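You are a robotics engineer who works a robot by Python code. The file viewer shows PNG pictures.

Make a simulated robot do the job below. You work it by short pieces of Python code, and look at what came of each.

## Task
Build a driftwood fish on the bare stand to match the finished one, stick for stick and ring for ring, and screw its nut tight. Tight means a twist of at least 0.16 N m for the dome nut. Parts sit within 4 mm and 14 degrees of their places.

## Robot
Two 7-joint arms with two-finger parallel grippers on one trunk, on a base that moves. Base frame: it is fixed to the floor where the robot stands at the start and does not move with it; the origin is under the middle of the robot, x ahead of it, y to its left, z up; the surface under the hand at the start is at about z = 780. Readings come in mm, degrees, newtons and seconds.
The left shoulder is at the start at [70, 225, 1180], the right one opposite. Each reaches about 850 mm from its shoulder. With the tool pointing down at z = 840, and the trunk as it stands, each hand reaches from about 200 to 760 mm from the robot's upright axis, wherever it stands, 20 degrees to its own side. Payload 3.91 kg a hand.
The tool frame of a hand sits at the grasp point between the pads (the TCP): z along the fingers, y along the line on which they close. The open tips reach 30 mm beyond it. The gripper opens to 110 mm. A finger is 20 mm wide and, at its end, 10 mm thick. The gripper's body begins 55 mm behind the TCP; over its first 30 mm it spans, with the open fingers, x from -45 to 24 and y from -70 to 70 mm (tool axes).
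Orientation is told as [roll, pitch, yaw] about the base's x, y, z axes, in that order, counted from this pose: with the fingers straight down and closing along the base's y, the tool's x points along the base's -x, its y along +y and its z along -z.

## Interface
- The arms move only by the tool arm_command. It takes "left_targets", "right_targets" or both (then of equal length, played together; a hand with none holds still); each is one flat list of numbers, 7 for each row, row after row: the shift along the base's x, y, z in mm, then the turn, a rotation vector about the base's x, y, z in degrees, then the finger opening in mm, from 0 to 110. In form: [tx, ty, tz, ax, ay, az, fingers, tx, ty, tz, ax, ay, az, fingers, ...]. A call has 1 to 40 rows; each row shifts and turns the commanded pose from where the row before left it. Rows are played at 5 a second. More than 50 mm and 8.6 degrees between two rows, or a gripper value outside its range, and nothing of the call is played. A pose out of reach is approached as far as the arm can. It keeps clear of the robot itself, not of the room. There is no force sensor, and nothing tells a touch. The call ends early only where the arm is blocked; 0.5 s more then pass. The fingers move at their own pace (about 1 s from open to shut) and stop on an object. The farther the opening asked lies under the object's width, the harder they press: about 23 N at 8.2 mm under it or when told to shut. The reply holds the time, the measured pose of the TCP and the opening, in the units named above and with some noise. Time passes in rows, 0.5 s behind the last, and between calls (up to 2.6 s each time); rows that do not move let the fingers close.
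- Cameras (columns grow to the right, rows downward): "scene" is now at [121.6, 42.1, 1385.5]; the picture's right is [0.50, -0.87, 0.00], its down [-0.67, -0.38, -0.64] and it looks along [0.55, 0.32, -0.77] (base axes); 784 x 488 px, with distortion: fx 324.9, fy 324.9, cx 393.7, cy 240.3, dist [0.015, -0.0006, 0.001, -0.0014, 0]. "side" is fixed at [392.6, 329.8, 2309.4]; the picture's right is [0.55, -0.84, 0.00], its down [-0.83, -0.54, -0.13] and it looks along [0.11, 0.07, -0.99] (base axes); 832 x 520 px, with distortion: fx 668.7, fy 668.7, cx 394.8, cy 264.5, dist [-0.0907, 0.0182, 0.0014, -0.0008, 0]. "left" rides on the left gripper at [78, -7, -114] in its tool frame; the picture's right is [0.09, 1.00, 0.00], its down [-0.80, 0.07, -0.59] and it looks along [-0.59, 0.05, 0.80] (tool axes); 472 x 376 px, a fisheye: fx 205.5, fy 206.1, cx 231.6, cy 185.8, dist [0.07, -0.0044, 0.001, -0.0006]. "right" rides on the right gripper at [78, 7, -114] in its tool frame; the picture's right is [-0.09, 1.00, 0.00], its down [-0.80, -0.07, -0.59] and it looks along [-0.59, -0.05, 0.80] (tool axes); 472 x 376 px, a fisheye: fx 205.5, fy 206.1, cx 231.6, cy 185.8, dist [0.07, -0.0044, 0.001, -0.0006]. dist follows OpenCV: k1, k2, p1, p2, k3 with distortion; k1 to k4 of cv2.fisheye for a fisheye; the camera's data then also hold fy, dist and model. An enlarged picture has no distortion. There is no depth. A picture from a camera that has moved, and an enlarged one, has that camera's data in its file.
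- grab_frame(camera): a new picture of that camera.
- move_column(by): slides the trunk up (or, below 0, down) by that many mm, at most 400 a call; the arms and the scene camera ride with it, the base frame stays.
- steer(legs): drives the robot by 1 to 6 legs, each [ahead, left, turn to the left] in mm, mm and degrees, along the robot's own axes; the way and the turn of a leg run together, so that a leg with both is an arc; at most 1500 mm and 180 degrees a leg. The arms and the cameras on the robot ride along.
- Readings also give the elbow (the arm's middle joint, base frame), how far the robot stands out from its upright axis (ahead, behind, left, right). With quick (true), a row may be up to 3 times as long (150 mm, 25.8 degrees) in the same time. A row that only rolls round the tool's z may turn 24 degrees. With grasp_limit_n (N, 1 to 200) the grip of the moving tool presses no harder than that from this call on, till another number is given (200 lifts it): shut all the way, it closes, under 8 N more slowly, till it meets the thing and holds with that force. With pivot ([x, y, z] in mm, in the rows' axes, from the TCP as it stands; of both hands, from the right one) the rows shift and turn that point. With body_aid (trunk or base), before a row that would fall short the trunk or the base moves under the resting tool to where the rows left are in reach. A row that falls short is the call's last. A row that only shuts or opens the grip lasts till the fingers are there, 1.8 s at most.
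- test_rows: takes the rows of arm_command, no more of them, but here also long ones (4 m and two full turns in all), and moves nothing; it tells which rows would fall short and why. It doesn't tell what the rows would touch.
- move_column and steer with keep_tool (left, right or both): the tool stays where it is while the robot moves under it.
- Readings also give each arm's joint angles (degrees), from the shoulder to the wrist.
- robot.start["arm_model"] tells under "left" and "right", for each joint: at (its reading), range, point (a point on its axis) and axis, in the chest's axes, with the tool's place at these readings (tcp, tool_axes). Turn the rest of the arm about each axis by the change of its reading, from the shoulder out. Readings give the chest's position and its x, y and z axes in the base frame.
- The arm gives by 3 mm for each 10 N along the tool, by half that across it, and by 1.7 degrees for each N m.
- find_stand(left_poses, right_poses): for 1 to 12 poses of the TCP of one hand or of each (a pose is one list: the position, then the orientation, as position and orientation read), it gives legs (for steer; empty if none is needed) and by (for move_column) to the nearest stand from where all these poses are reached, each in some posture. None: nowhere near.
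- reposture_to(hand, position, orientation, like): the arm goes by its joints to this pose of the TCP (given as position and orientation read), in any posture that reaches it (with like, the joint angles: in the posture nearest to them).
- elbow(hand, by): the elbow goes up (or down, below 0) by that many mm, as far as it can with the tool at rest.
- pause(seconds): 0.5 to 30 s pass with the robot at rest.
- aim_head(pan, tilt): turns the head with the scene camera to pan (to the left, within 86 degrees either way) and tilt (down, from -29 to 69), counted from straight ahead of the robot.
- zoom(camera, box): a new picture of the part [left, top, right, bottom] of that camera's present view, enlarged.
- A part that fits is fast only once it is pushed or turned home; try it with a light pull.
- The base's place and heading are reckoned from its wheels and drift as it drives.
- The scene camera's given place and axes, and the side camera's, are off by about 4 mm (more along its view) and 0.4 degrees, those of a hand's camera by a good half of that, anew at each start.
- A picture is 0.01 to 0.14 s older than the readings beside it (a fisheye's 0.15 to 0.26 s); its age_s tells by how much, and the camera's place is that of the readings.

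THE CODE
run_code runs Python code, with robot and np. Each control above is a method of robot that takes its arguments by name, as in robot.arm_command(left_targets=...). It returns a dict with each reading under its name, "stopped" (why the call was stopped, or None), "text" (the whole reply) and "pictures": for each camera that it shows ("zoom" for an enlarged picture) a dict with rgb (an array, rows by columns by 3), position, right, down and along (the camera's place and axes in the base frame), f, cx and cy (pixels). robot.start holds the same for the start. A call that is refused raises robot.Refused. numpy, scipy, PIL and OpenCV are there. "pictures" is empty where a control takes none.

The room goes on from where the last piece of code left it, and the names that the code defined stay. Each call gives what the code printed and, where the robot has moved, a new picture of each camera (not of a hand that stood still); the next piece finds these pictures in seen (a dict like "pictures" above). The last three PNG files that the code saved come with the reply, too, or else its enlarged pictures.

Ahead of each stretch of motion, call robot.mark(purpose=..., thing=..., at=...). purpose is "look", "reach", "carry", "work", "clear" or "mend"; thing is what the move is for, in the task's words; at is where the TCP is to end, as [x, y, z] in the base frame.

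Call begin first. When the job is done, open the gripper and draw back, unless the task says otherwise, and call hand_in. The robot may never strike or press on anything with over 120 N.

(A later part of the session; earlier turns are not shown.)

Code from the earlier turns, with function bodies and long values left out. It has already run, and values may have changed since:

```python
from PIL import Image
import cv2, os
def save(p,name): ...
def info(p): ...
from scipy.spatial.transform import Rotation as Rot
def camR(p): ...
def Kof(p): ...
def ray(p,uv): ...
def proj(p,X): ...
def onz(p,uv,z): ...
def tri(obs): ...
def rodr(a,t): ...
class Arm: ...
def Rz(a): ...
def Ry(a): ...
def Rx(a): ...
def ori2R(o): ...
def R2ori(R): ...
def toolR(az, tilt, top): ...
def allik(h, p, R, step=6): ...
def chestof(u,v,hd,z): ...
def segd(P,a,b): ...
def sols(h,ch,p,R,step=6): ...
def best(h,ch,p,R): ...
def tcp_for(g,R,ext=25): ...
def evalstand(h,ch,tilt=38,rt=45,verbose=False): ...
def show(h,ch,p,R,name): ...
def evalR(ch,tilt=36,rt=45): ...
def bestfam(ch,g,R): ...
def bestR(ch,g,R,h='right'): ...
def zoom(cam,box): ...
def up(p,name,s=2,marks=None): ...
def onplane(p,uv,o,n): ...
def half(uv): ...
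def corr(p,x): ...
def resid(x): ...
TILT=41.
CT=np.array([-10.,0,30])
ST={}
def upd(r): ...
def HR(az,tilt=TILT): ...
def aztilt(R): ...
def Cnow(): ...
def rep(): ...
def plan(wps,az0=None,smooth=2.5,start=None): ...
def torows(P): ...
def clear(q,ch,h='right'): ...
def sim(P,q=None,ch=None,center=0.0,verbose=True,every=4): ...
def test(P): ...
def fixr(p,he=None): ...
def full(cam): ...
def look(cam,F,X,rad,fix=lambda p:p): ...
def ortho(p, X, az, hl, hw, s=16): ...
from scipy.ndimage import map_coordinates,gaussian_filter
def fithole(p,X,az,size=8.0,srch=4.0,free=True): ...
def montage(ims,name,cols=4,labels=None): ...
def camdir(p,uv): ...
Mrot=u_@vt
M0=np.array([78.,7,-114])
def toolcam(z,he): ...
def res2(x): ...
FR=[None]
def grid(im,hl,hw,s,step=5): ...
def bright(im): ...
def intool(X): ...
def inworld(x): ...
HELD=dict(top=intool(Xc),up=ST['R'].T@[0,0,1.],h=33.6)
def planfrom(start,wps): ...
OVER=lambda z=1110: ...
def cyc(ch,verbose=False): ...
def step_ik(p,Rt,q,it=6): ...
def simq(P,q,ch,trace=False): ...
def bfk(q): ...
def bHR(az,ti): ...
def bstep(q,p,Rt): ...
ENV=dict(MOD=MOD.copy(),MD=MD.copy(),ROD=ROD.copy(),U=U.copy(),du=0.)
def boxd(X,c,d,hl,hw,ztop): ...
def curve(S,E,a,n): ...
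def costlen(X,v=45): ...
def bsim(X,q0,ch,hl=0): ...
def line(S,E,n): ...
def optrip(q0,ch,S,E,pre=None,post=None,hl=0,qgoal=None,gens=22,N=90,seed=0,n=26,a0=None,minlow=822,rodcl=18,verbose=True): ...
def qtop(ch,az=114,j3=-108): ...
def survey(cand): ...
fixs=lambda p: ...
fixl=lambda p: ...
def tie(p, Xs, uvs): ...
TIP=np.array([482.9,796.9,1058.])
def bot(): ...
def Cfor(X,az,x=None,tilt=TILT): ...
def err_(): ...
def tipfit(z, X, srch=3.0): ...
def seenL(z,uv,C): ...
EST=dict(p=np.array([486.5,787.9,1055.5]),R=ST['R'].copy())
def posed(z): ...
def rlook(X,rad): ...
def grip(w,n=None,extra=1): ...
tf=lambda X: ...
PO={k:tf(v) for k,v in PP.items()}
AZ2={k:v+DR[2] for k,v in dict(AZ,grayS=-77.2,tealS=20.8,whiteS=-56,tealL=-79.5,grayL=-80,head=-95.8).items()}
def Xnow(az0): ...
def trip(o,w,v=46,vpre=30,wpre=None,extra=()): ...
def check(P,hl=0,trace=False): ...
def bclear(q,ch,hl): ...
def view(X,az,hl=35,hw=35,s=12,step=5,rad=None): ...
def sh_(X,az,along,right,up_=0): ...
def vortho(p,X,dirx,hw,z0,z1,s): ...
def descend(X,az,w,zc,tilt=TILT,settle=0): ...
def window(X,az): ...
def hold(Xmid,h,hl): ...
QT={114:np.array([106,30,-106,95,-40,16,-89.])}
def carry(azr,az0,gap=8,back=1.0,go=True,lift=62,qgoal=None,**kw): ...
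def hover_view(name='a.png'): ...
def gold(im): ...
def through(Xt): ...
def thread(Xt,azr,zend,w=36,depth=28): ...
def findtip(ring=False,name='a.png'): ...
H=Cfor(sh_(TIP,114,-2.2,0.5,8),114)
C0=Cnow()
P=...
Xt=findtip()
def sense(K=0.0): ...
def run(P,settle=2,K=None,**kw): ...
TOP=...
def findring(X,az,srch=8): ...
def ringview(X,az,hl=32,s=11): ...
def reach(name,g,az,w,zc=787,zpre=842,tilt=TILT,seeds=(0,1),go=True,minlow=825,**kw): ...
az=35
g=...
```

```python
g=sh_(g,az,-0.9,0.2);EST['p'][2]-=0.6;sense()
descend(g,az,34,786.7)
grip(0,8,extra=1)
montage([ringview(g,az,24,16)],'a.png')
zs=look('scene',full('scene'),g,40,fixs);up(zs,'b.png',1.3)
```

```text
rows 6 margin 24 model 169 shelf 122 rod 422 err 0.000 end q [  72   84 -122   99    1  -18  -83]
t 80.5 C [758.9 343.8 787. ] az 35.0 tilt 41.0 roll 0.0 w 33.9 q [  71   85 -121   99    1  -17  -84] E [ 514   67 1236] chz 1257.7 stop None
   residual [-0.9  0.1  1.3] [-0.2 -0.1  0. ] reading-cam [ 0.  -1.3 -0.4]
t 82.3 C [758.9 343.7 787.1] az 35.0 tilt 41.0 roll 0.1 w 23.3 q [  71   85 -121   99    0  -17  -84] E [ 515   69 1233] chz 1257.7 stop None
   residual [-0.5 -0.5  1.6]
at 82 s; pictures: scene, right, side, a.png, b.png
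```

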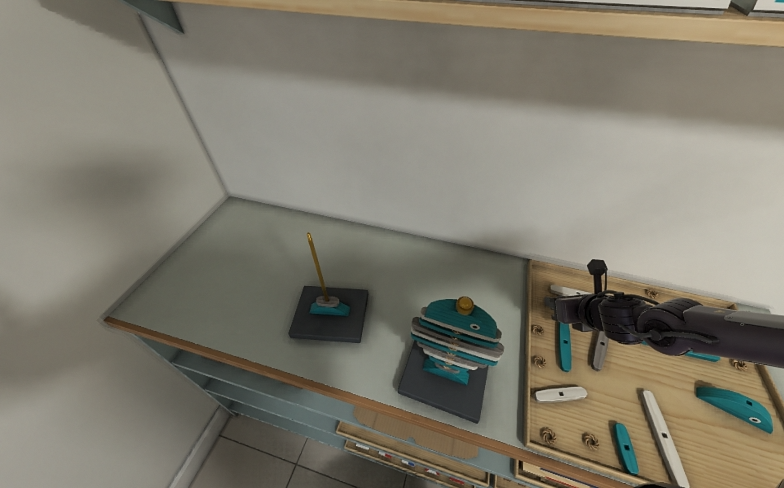

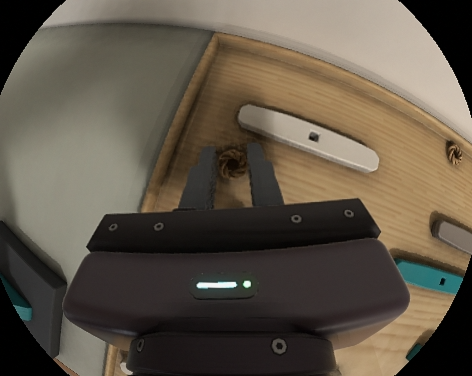

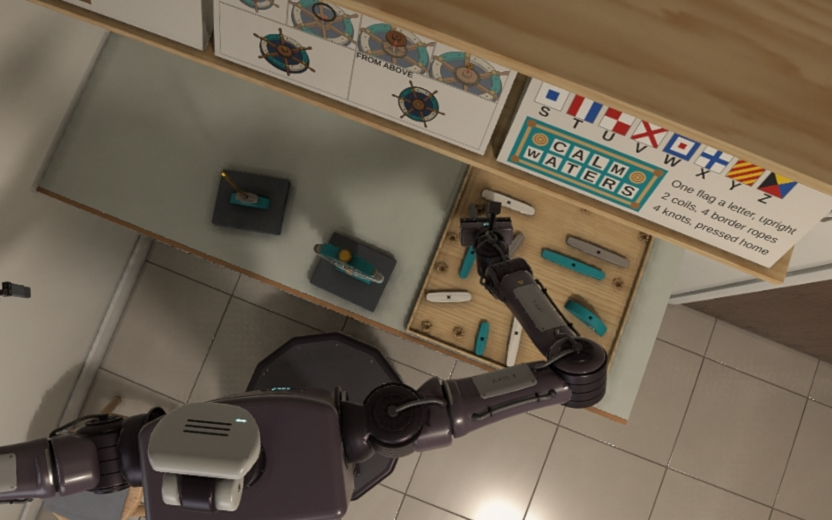

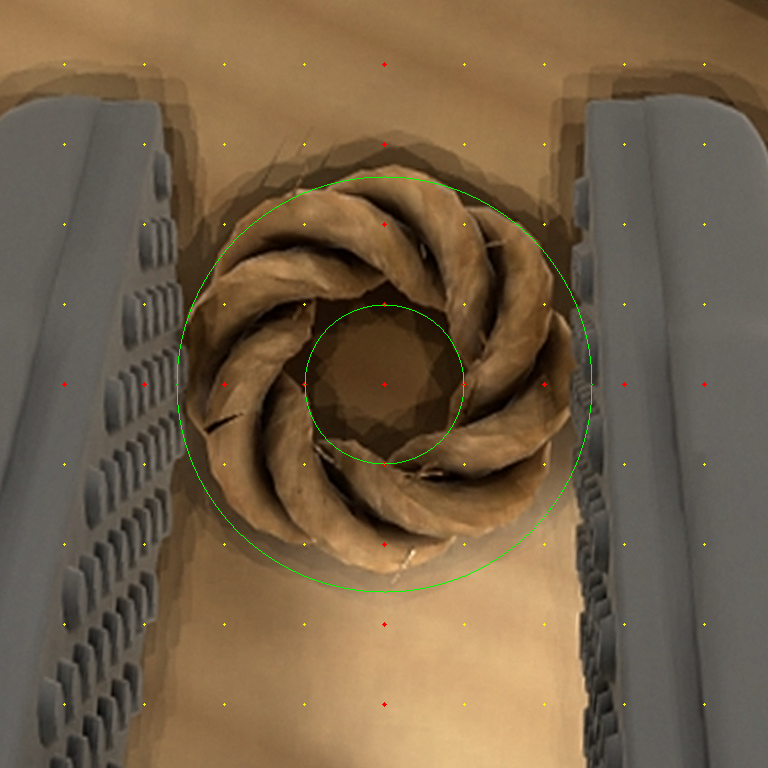

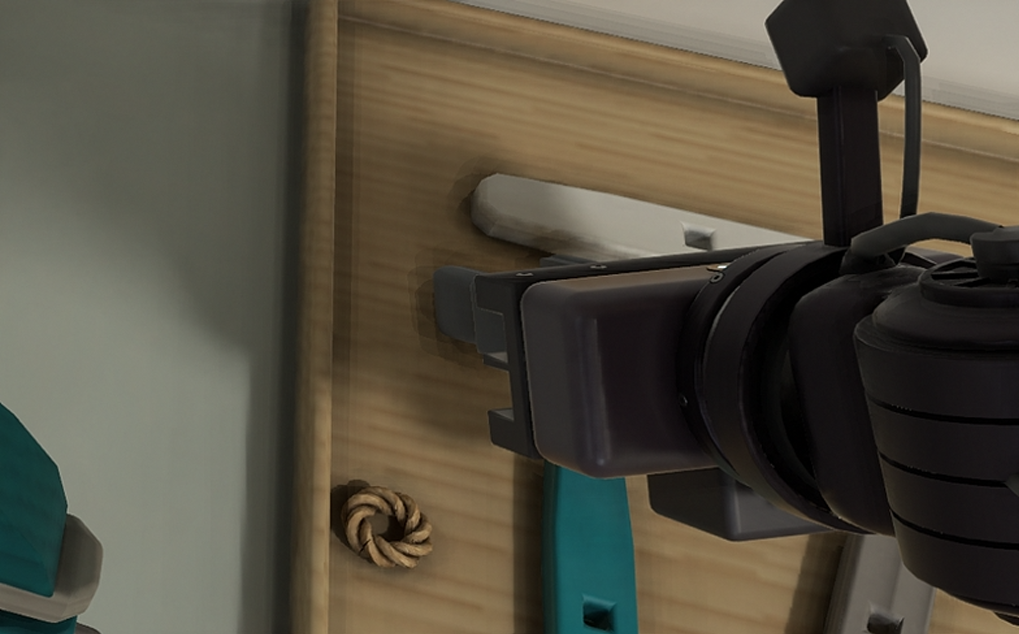

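```python
hold(sh_(g,az,0.8,-0.25),8,0)
def deliver(az0,azr=114,ring=False,back=2.0,limit=75,**kw):
    ENV['stack']=None
    P,o=carry(azr,az0,back=back,qgoal=QT[114] if ST['ch'][0][2]<1280 and azr==114 else None,**kw);t_=test(P)
    if not(t_.startswith('every') and o['cost']<limit):globals()['PLAST']=P;print('NOT RUN');return None
    robot.mark(purpose='carry',thing=HELD['name']+' onto the rod',at=list(Cfor(np.r_[TIP[:2],TOP],azr)-HR(azr)@CT))
    run(P,settle=2);err_();return findtip(ring)
Xt=deliver(az,ring=True)
```

```text
cost 20 rows 13 margin 26 model 56/46 shelf 43 rod 21 low 854 own 437 err 0.005 q [  80   24 -111   80  -25    7 -106]
  rows 19 margin 26 model 56 shelf 47 rod 16 err 0.003 end q [ 102   30 -100   93  -44   15  -92]
  test: every row is in reach
t 87.2 C [ 484.   794.2 1068.6] az 113.8 tilt 40.9 roll 0.0 w 23.3 q [101  32 -98  95 -45  14 -92] E [ 583  330 1315] chz 1264.3 stop None
   residual [-0.5  0.   2.6] [-0.1 -0.1 -0.4] reading-cam [-1.  -1.1 -1. ]
   hole bottom - tip: along -1.89 left 0.19 up 9.52  lean [0.0, 0.1]
   tip seen: along -2.28 right 0.66  gold 4968 misfit 1336 of 22403
at 87 s; pictures: scene, right, side, a.png
```

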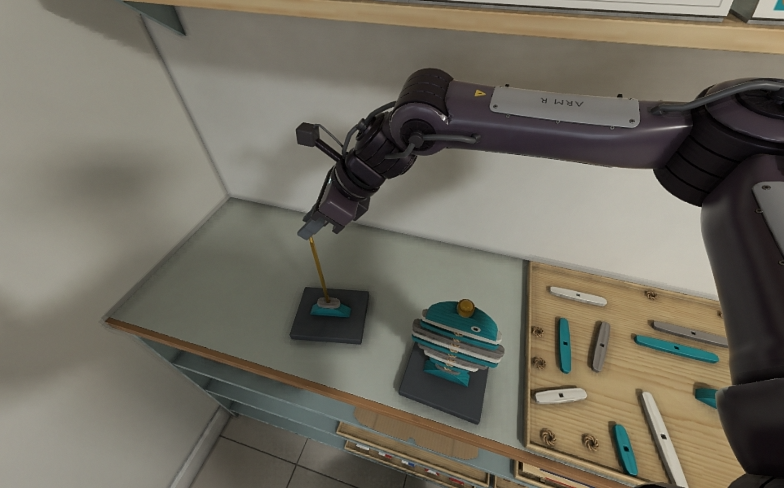

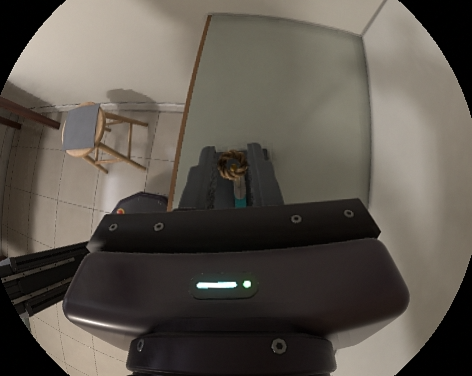

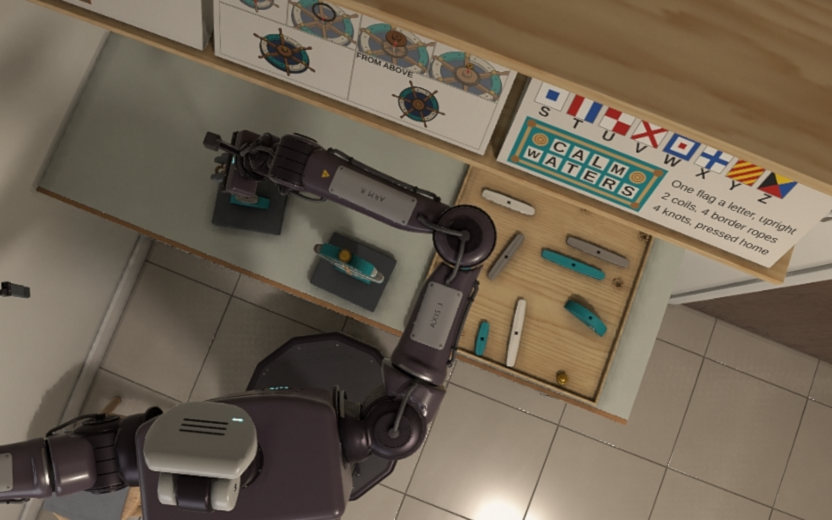

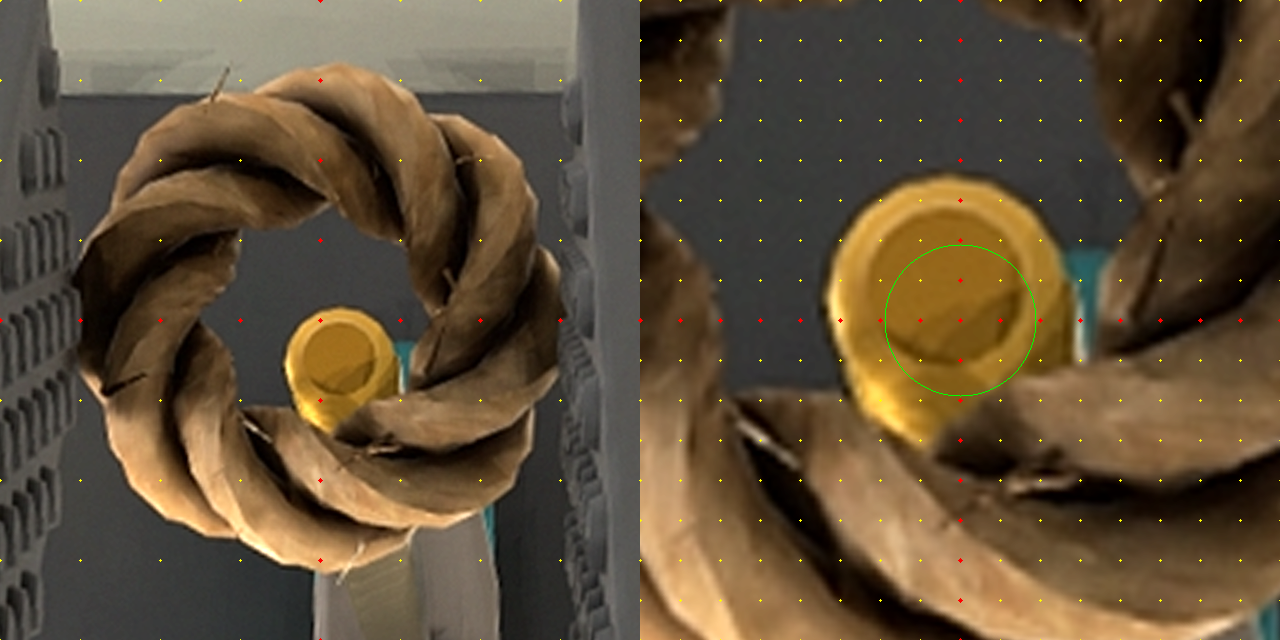

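```python
def findtip(ring=False,name='a.png'):
    az=aztilt(ST['R'])[0];mid=inworld(HELD['top']-HELD['h']/2*HELD['up']);z=rlook(mid,14);s=20;h=9
    im=ortho(z,TIP,az,h,h,s);G=gaussian_filter(gold(im),1.0)>0.38
    cam=z['position'];k=(cam[2]-TIP[2])/(cam[2]-mid[2]);wc=cam+(mid-cam)*k-TIP;wx=-wc@Rz(az)[:,1];wy=-wc@Rz(az)[:,0]
    yy,xx=(np.mgrid[:2*h*s,:2*h*s]+.5)/s-h
    W=np.hypot(xx-wx,yy-wy)<4.0*k if ring else (np.abs(xx-wx)/(3.0*k))**4+(np.abs(yy-wy)/(2.45*k))**4<1
    x_,y_,g_=xx[W],yy[W],G[W];sl=np.array([(-(cam-TIP)@Rz(az)[:,1]),(-(cam-TIP)@Rz(az)[:,0])])/(cam[2]-TIP[2])
    def sc(a,b):
        t=np.clip(((x_-a)*sl[0]+(y_-b)*sl[1])/(sl@sl),2.0,60);m=np.hypot(x_-a-sl[0]*t,y_-b-sl[1]*t)<2.95;return (m!=g_).sum()
    gs=np.arange(-4.5,4.6,.3);a,b=min(((a,b) for a in gs for b in gs),key=lambda t:sc(*t));gs=np.arange(-.3,.31,.06);a,b=min(((a+i,b+j) for i in gs for j in gs),key=lambda t:sc(*t))
    X=sh_(TIP,az,-b,a);print('   tip seen: along %.2f right %.2f  gold %d misfit %d of %d'%(-b,a,g_.sum(),sc(a,b),W.sum()))
    A=grid(bright(ortho(z,mid,az,16,16,20)),16,16,20,4);B=grid(bright(ortho(z,X,az,8,8,40)),8,8,40,1);cv2.circle(B,(320,320),76,(0,255,0),1);montage([A,B],name)
    return X
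findtip(True)
Xt=sh_(Xt,114,0.87,-0.35)
if thread(Xt,114,TOP+1.0):TOP+=8
```

```text
tip seen: along -1.38 right 0.42  gold 8487 misfit 342 of 23571
t 89.5 C [ 484.3  794.9 1031.1] az 114.0 tilt 41.0 roll -0.0 w 23.3 q [  97   31 -100   94  -42   12  -95] E [ 584  338 1296] chz 1264.3 stop None
   residual [-0.5  1.2 -0.6] [-0.2 -0.1  0.2] reading-cam [-1.  -0.4 -0.3]
   gold at tip 0.61, z residual -0.6, width 23.3
  rows 11 margin 37 model 46 shelf 54 rod 3 err 0.001 end q [  79   24 -110   79  -25    7 -107]
t 92.1 C [484.4 794.8 847.9] az 114.0 tilt 41.0 roll -0.0 w 23.3 q [  78   25 -109   80  -26    6 -108] E [ 575  360 1200] chz 1264.3 stop None
   residual [ 0.3 -0.2 -1.1] [-0.2 -0.   0.2] reading-cam [ 0.7  0.1 -2.2]
t 92.8 C [484.4 794.9 847.8] az 114.1 tilt 41.0 roll -0.0 w 36.3 q [  78   26 -108   80  -26    7 -108] E [ 573  363 1203] chz 1264.3 stop None
   residual [ 0.4  0.2 -0.8]
at 93 s; pictures: scene, right, side, a.png, b.png, c.png
```

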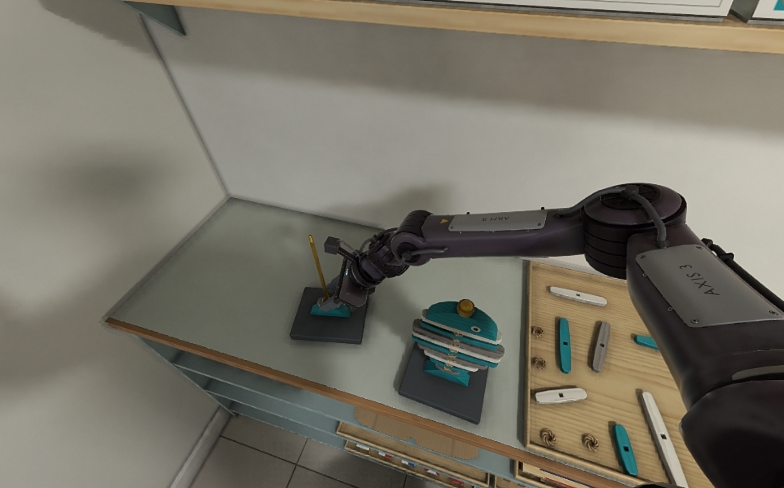

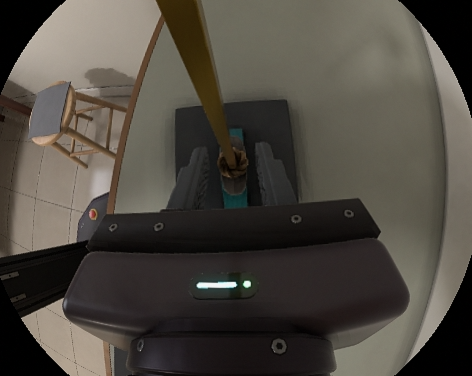

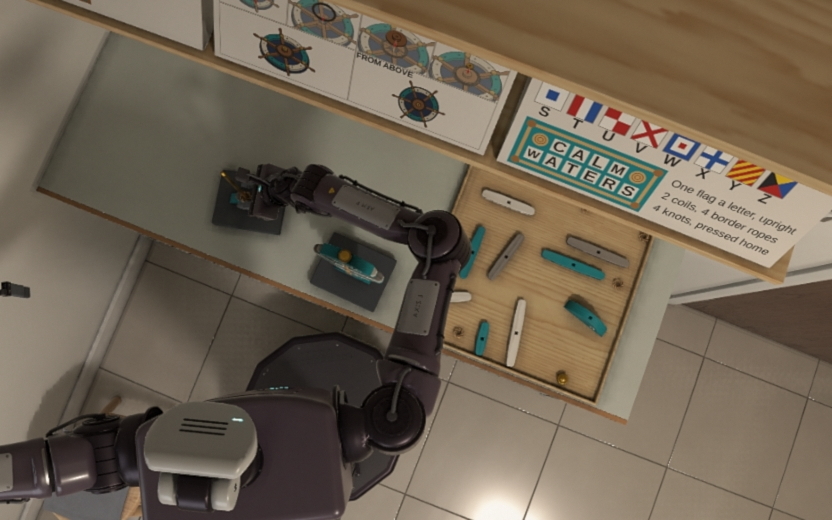

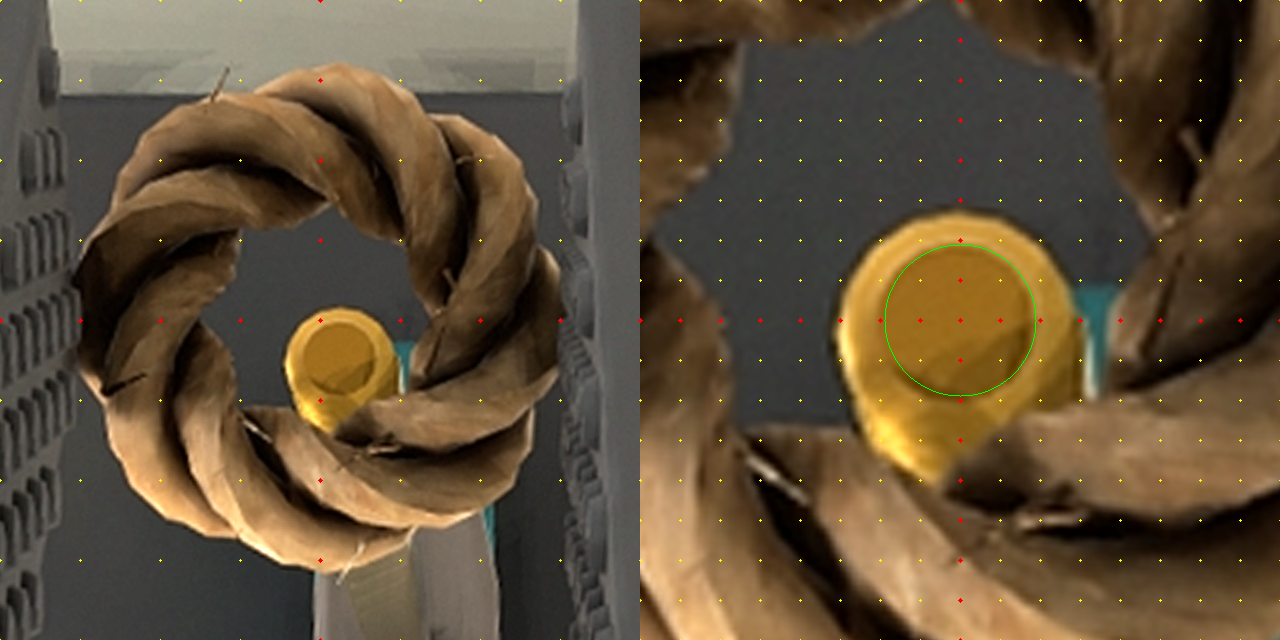

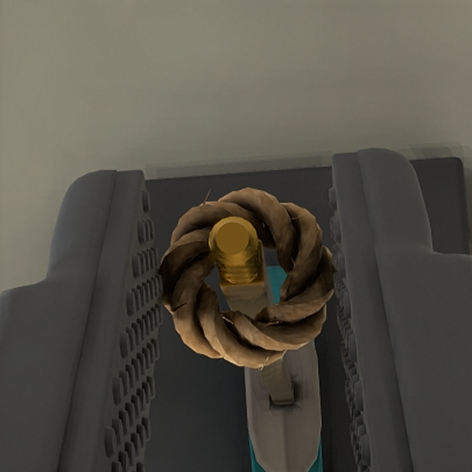

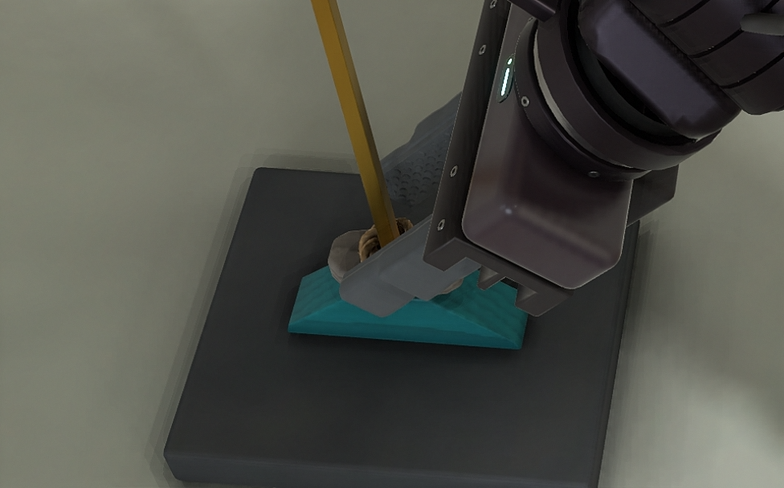

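```python
g=PO['tealS'];az=AZ2['tealS'];print(g,az);ENV['stack']=(TOP,55)
for dz in(0,90,130):
    ch=(ST['ch'][0]+[0,0,dz],ST['ch'][1]);Xn=Xnow(114)+[0,0,dz,0,0];S=np.r_[sh_(Xn[:3],114,-30,0,max(25,900-Xn[2])),114,TILT]
    for k,a_ in[('tealS',az),('ring3',22),('ring4',60),('whiteS',124.7),('whiteL',23),('tealL',-79)]:
        print(dz,k,end=' ');o=optrip(ST['q'],ch,S,[*PO[k][:2],842,a_,TILT],pre=Xn,post=[*PO[k][:2],787,a_,TILT],minlow=825,gens=20)
```

```text
[511.7 182.2 797.9] 21.499283762776454
0 tealS cost 107 rows 16 margin -10 model 63/46 shelf 81 rod 35 low 860 own 383 err 0.017 q [  96  156 -158  125    5  -10 -135]
0 ring3 cost 59 rows 22 margin 4 model 54/46 shelf 39 rod 51 low 827 own 275 err 0.031 q [ -13   73  -85  128   74  -40 -130]
0 ring4 cost 62 rows 14 margin -2 model 53/46 shelf 76 rod 39 low 861 own 415 err 0.011 q [  96  146 -149  120  -18    6 -151]
0 whiteS cost 42 rows 14 margin 3 model 54/46 shelf 97 rod 33 low 839 own 441 err 0.005 q [  53   92 -103   98  -32   35 -168]
0 whiteL cost 63 rows 16 margin -2 model 57/46 shelf 88 rod 37 low 849 own 441 err 0.007 q [  93  146 -149  115    1   -3 -123]
0 tealL cost 46 rows 25 margin 8 model 66/46 shelf 52 rod 43 low 829 own 441 err 0.021 q [  81   62 -133   65  -67  -16   41]
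90 tealS cost 23 rows 15 margin 17 model 55/55 shelf 49 rod 32 low 825 own 389 err 0.005 q [  20   74 -129  101   66  -33  -93]
90 ring3 cost 33 rows 16 margin 9 model 59/59 shelf 49 rod 33 low 825 own 275 err 0.011 q [   5   62 -104  108   69  -43 -115]
90 ring4 cost 21 rows 14 margin 17 model 53/53 shelf 49 rod 39 low 828 own 415 err 0.005 q [  27   79 -130   99   52   -4 -114]
90 whiteS cost 27 rows 11 margin 7 model 53/53 shelf 47 rod 41 low 851 own 441 err 0.004 q [  65   74 -136   83   -4   39 -157]
90 whiteL cost 24 rows 16 margin 17 model 55/55 shelf 49 rod 37 low 827 own 441 err 0.007 q [  23   80 -129   93   58  -23  -82]
90 tealL cost 35 rows 25 margin 16 model 59/59 shelf 48 rod 51 low 848 own 433 err 0.012 q [  55   52 -111   42  -61  -18   32]
130 tealS cost 23 rows 15 margin 17 model 55/55 shelf 38 rod 38 low 845 own 389 err 0.005 q [  17   67 -127   92   64  -34  -87]
130 ring3 cost 26 rows 16 margin 13 model 58/58 shelf 38 rod 29 low 825 own 275 err 0.008 q [   6   57 -105   99   65  -42 -108]
130 ring4 cost 21 rows 14 margin 19 model 53/53 shelf 38 rod 38 low 844 own 415 err 0.007 q [  23   71 -127   89   54   -5 -110]
130 whiteS cost 20 rows 12 margin 12 model 55/55 shelf 38 rod 36 low 846 own 441 err 0.002 q [  54   67 -131   73    3   40 -153]
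130 whiteL cost 24 rows 16 margin 17 model 54/54 shelf 38 rod 34 low 841 own 441 err 0.007 q [  20   71 -129   83   58  -25  -77]
130 tealL cost 34 rows 25 margin 21 model 55/55 shelf 38 rod 50 low 833 own 441 err 0.010 q [ 29  47 -51  30 -48 -49  -6]
at 93 s; pictures: none, as the robot has not moved
```

```python
def column(by):
    z0=ST['ch'][0][2];r=upd(robot.move_column(by=by));EST['p']=EST['p']+ST['ch'][1][:,2]*(ST['ch'][0][2]-z0);sense(0.8);rep();print('   residual',ST['res'],r['stopped'])
def findstick(g,az):
    Xm=window(np.r_[g[:2],792],az) if False else None
    Xc,a,sz,v=fithole(rlook(g,22),np.r_[g[:2],797.9],az,7.3,7,free=False);print('   hole',Xc-g,'az %.1f'%a);return Xc
robot.mark(purpose='clear',thing='first rope ring',at=list(ST['p']+[0,0,120]))
column(120)
def reach(name,g,az,w,zc=787,zpre=842,tilt=TILT,seeds=(0,1),go=True,minlow=830,rise=42,limit=75,**kw):
    Xn=Xnow(114);ENV['stack']=(TOP,80 if TOP>900 else 55)
    S=np.r_[sh_(Xn[:3],114,-30,0,max(rise,900-Xn[2])),114,TILT]
    o=min((optrip(ST['q'],ST['ch'],S,[*g[:2],zpre,az,tilt],pre=Xn,post=[*g[:2],zc,az,tilt],minlow=minlow,gens=26,seed=s_,verbose=False,**kw) for s_ in seeds),key=lambda o:o['cost']);print(o['txt'])
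    P=trip(o,w);qe=check(P,trace=not go);t_=test(P)
    if go and t_.startswith('every') and o['cost']<limit:
        robot.mark(purpose='reach',thing=name,at=list(np.r_[g[:2],zc]-HR(az,tilt)@CT));run(P,settle=2,K=0.75);HELD['name']=name;return True
    globals()['PLAST']=P;return False
if reach('short teal stick',g,az,40,rise=12):
    g=findstick(g,az);montage([view(g,az,48,40,9)],'a.png')
```

```text
t 94.8 C [483.9 796.2 967.5] az 114.2 tilt 41.2 roll -0.0 w 36.3 q [  79   25 -110   81  -25    7 -107] E [ 574  361 1323] chz 1384.8 stop None
   residual [-0.7  1.  -1.1] None
cost 23 rows 15 margin 17 model 54/54 shelf 40 rod 34 low 844 own 390 err 0.010 q [  18   68 -128   94   65  -34  -88]
  rows 18 margin 17 model 50 shelf 42 rod 4 err 0.003 end q [  21   78 -130  107   67  -31  -96]
  test: every row is in reach
t 99.5 C [510.6 181.  841.9] az 21.3 tilt 40.9 roll 0.0 w 40.8 q [  18   79 -126  107   66  -31  -97] E [ 491   56 1312] chz 1382.8 stop None
   residual [-1.5 -1.5 -0.1] [-0.1  0.1 -0.3] reading-cam [ 0.3 -0.9 -1.5]
   hole [ 3.8 -0.4  0. ] az 21.8
at 100 s; pictures: scene, right, left, side, a.png
```

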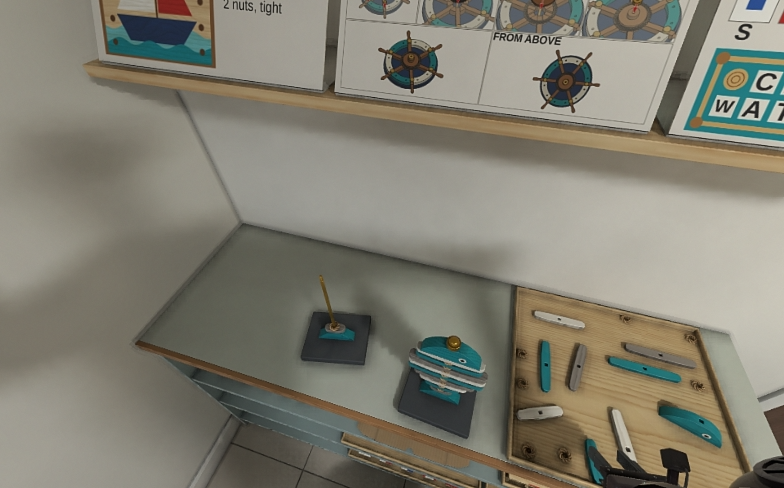

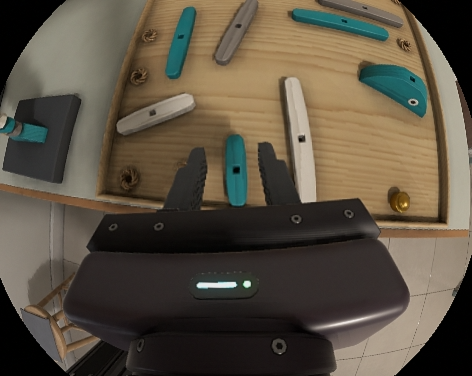

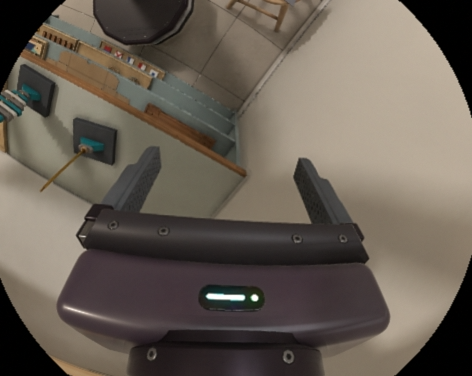

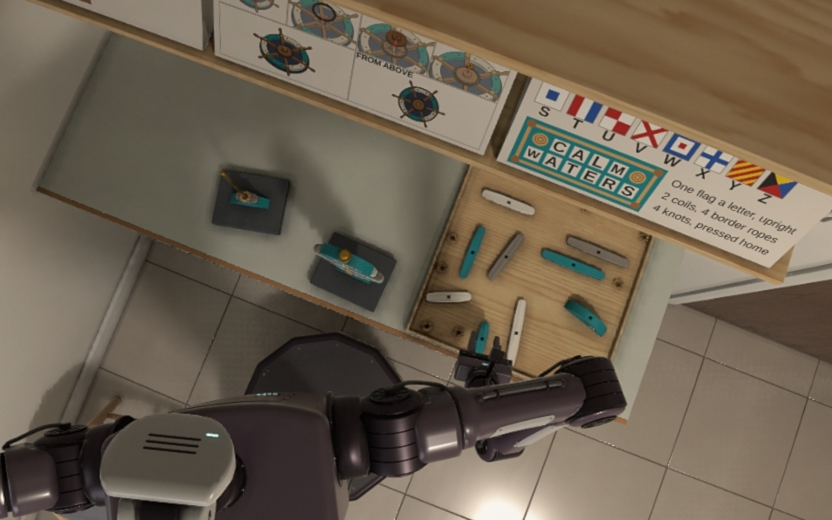

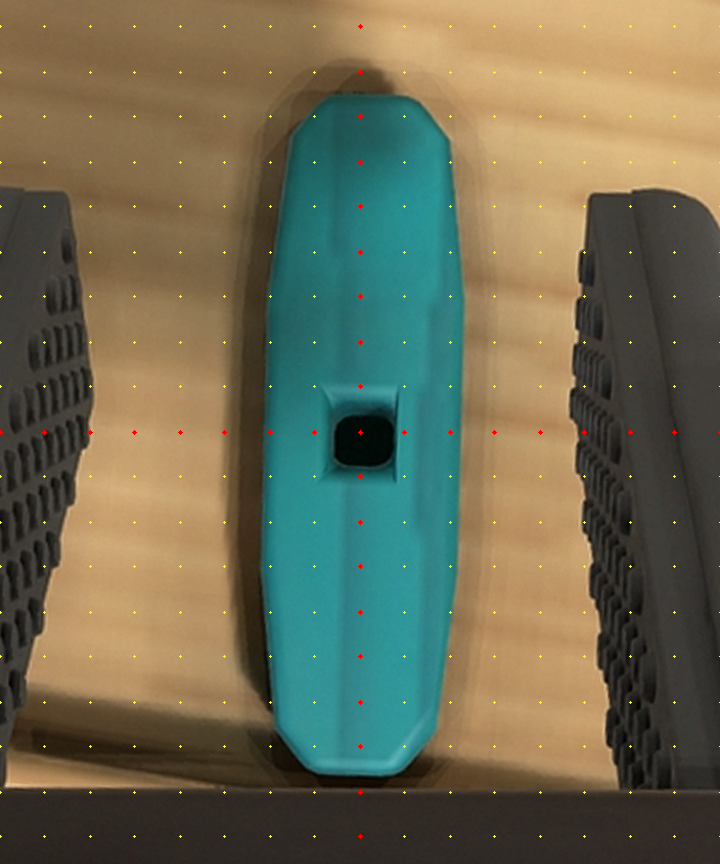

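```python
def pickstick(g,az,hl,w=34):
    descend(g,az,w,787.4);grip(0,10,extra=1)
    Xm=window(np.r_[Cnow()[:2],792],az);hold(Xm,12,hl);Image.fromarray(view(Xm,az,36,22,10)).save('b.png')
    ok=20<ST['w']<24 and np.linalg.norm((Xm-Cnow())[:2])<3;print('   grip ok',ok);return ok
az=20.2
if pickstick(sh_(g,az,-0.5,0.3),az,38):Xt=deliver(az)
```

```text
rows 6 margin 18 model 207 shelf 192 rod 522 err 0.001 end q [  16   70 -124   95   63  -34  -89]
t 101.2 C [515.2 181.4 787.1] az 20.2 tilt 41.0 roll -0.0 w 34.4 q [  15   70 -123   95   63  -34  -89] E [ 490   76 1265] chz 1382.8 stop None
   residual [ 0.5  0.4 -1.4] [-0.1  0.2  0.2] reading-cam [ 0.5 -1.8 -0.1]
t 102.5 C [515.2 181.4 787. ] az 20.2 tilt 41.0 roll -0.0 w 21.7 q [  15   69 -123   94   64  -34  -89] E [ 489   74 1265] chz 1382.8 stop None
   residual [-0.1  0.1 -1.4]
   window along -0.84 right -0.06 size 5.6 x 6.6
   grip ok True
cost 27 rows 17 margin 19 model 54/51 shelf 32 rod 13 low 837 own 389 err 0.009 q [  64   16 -109   59  -20   11 -117]
  rows 23 margin 19 model 51 shelf 34 rod 0 err 0.003 end q [  85   29 -100   88  -38    6 -103]
  test: every row is in reach
t 108.2 C [ 484.1  795.8 1066.9] az 114.0 tilt 41.0 roll 0.0 w 21.7 q [  85   30  -98   90  -39    6 -104] E [ 583  342 1351] chz 1380.6 stop None
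   residual [ 1.1 -0.1 -0.2] [ 0.  -0.1  0. ] reading-cam [ 0.4 -0.7 -1.4]
   hole bottom - tip: along -2.35 left -0.61 up 7.89  lean [-0.0, -0.0]
   tip seen: along -0.78 right -0.84  gold 7942 misfit 275 of 12852
at 108 s; pictures: scene, right, side, b.png, a.png
```

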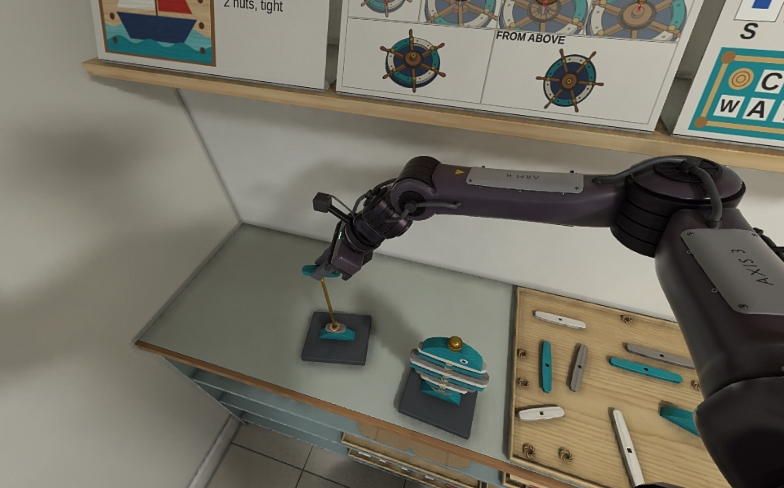

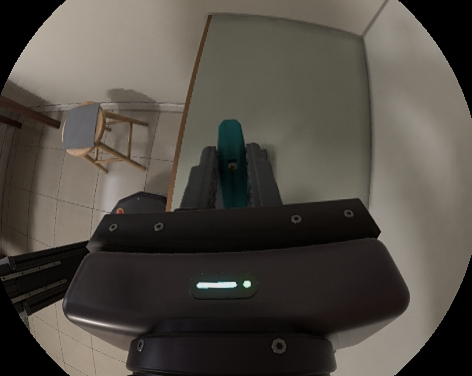

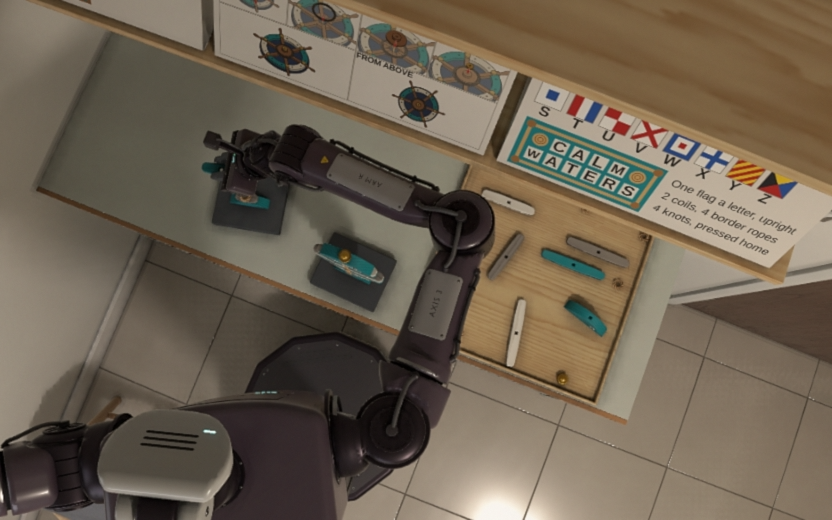

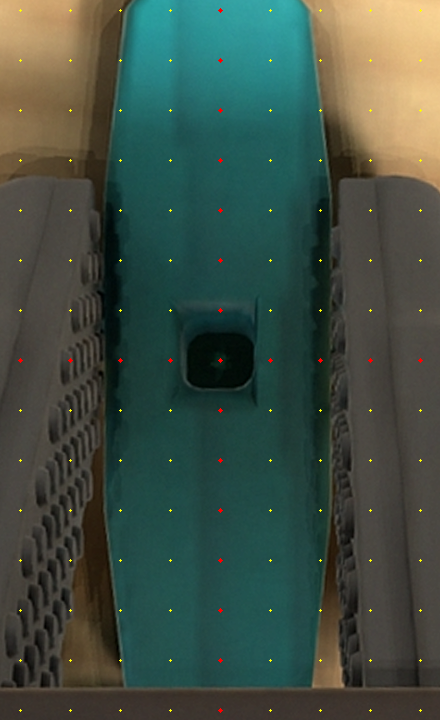

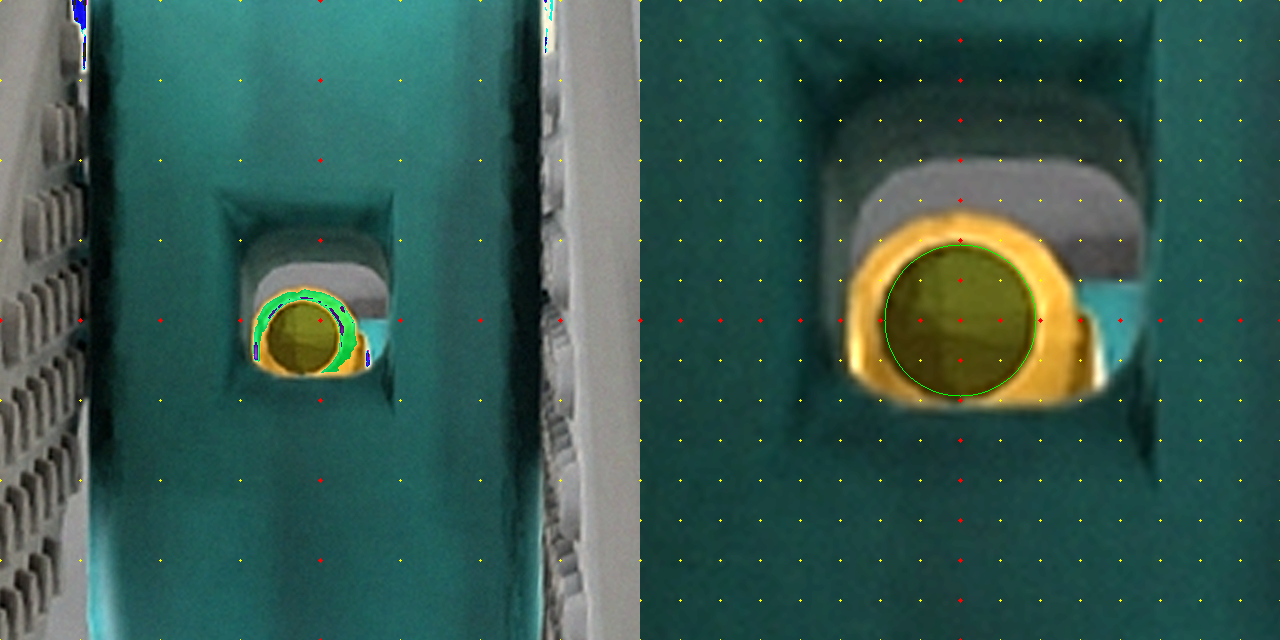

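```python
def bright(im):return np.clip(im.astype(float)*min(3,215/np.percentile(im,99)),0,255).astype(np.uint8)
if thread(Xt,114,TOP+1.0):
    TOP+=12
    g=np.r_[PO['ring4'][:2],790];az=60
    if reach('second rope ring',g,az,38):
        g=findring(g,az);montage([ringview(g,az)],'a.png')
```

```text
t 110.5 C [ 482.2  796.6 1031. ] az 114.0 tilt 41.0 roll -0.0 w 21.7 q [  81   29 -100   87  -36    5 -106] E [ 582  348 1335] chz 1380.6 stop None
   residual [0.4 0.8 0.9] [ 0.2 -0.   0.1] reading-cam [-0.2 -1.7 -1.2]
   gold at tip 0.62, z residual 0.9, width 21.7
  rows 11 margin 39 model 51 shelf 41 rod 0 err 0.001 end q [  64   17 -107   61  -21   10 -119]
t 113.0 C [482.1 796.5 856. ] az 114.0 tilt 41.0 roll 0.0 w 21.7 q [  64   18 -107   62  -21    9 -119] E [ 540  384 1248] chz 1380.6 stop None
   residual [-0.3 -0.8  0.2] [ 0.1 -0.1  0.1] reading-cam [0.3 0.7 0. ]
t 113.8 C [482.2 796.4 856.1] az 114.0 tilt 41.0 roll 0.0 w 36.0 q [  64   18 -107   62  -21    9 -119] E [ 535  384 1246] chz 1380.6 stop None
   residual [ 1.3 -0.7  0.9]
cost 20 rows 13 margin 24 model 53/51 shelf 75 rod 30 low 838 own 411 err 0.007 q [  19   75 -122   93   52   -4 -112]
  rows 17 margin 24 model 50 shelf 76 rod -2 err 0.004 end q [  23   86 -123  106   48   -2 -118]
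  test: every row is in reach
t 118.7 C [495.7 236.4 842.6] az 60.1 tilt 41.2 roll -0.2 w 37.6 q [  20   85 -120  105   49   -2 -118] E [ 491   46 1340] chz 1385.0 stop None
   residual [-1.5  0.9  0.7] [0.4 0.  0.1] reading-cam [ 2.2 -0.5  0.2]
   ring along -1.00 right 1.25 score 0.63
at 119 s; pictures: scene, right, side, b.png, c.png, a.png
```

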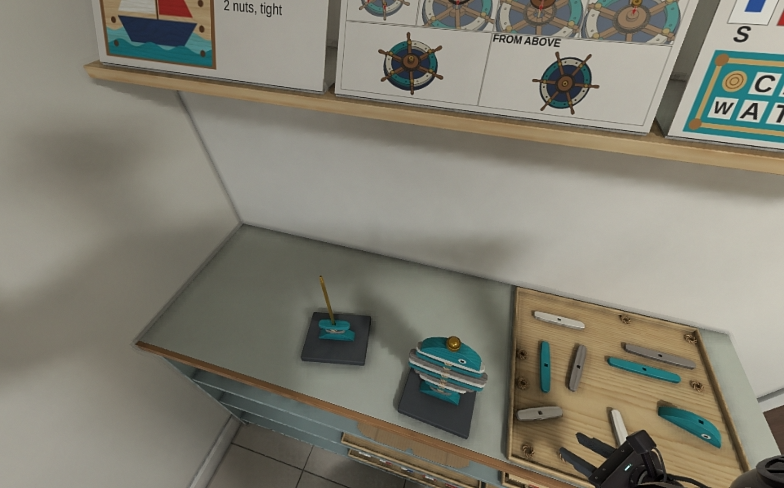

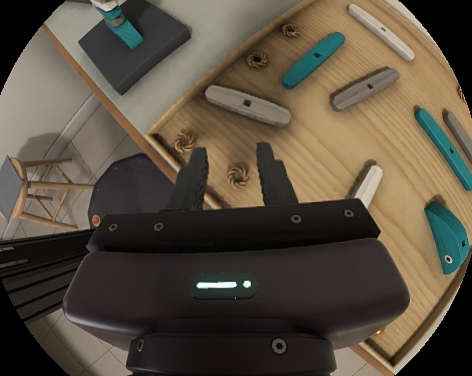

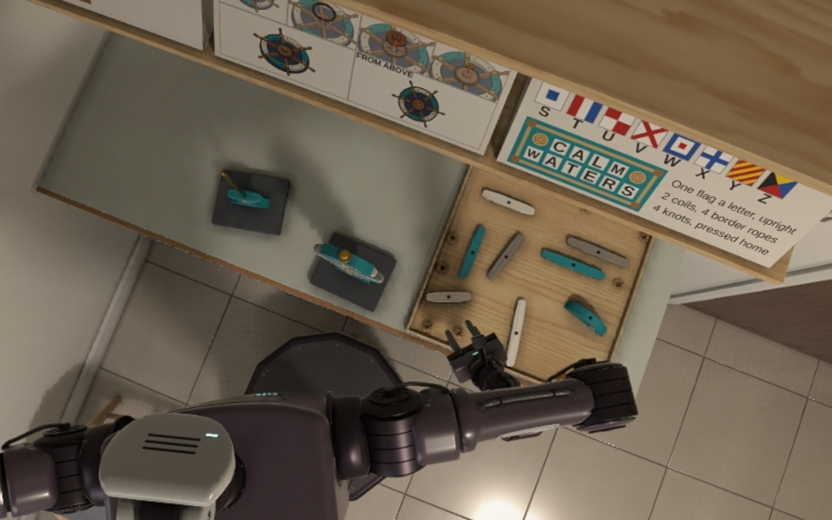

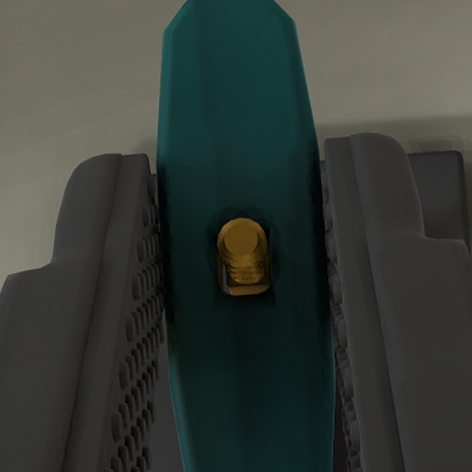

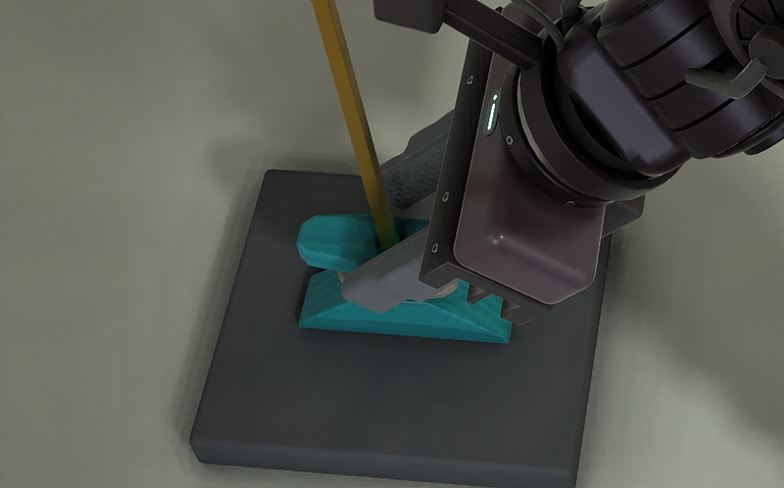

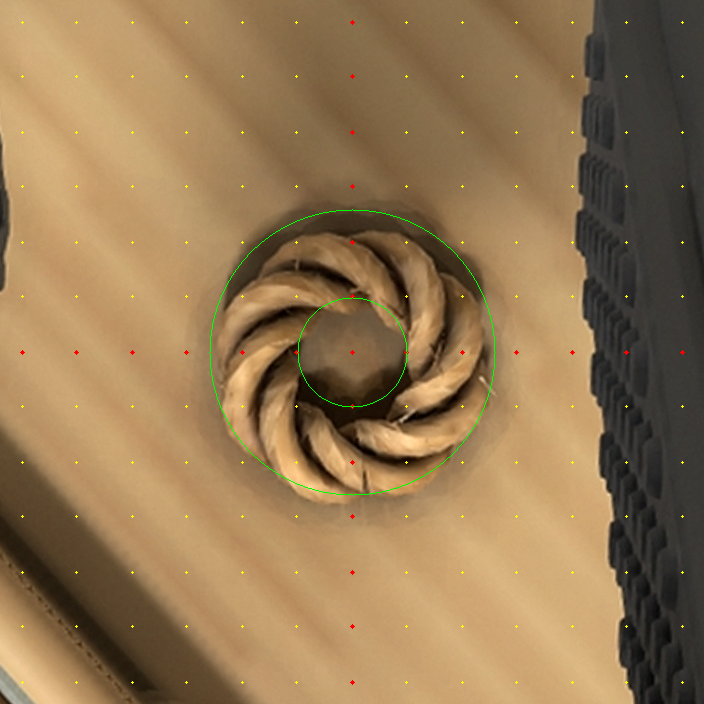

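```python
def pickring(g,az,w=34,back=0.,tilt=TILT):
    descend(sh_(g,az,-back,0),az,w,786.8,tilt=tilt);grip(0,8,extra=1)
    X=sh_(np.r_[Cnow()[:2],790],az,back,0);hold(X,8,0);Image.fromarray(ringview(X,az,20,14)).save('b.png')
    ok=21<ST['w']<26;print('   grip ok',ok);return ok
if pickring(sh_(g,az,-1.3,0.1),az):Xt=deliver(az,ring=True)
```

```text
rows 6 margin 27 model 165 shelf 189 rod 480 err 0.001 end q [  17   74 -119   92   51   -4 -113]
t 120.5 C [497.1 232.9 786.8] az 59.9 tilt 41.0 roll -0.0 w 33.7 q [  19   74 -123   91   53   -4 -111] E [ 494   73 1284] chz 1384.6 stop None
   residual [ 1.2  0.1 -0. ] [ 0.1 -0.  -0.3] reading-cam [ 2.3 -3.  -0.7]
t 122.2 C [497.2 232.9 786.7] az 59.9 tilt 41.0 roll -0.0 w 24.9 q [  20   74 -123   92   52   -4 -111] E [ 492   67 1286] chz 1384.6 stop None
   residual [ 0.6  0.3 -0.8]
   grip ok True
cost 24 rows 15 margin 23 model 54/54 shelf 33 rod 23 low 837 own 415 err 0.006 q [  66   17 -110   62  -19   10 -115]
  rows 22 margin 23 model 51 shelf 36 rod 16 err 0.003 end q [  86   29 -101   88  -37    7 -103]
  test: every row is in reach
t 127.9 C [ 483.7  794.7 1066.6] az 114.0 tilt 40.8 roll 0.0 w 24.9 q [  87   30 -102   91  -37    6 -102] E [ 585  342 1365] chz 1380.0 stop None
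   residual [-0.1 -0.6 -0.1] [-0.3 -0.2 -0. ] reading-cam [ 0.1 -0.3 -1.1]
   hole bottom - tip: along -2.38 left 0.16 up 7.91  lean [-0.1, 0.2]
   tip seen: along 0.66 right -1.26  gold 15345 misfit 918 of 23152
at 128 s; pictures: scene, right, side, b.png, a.png
```

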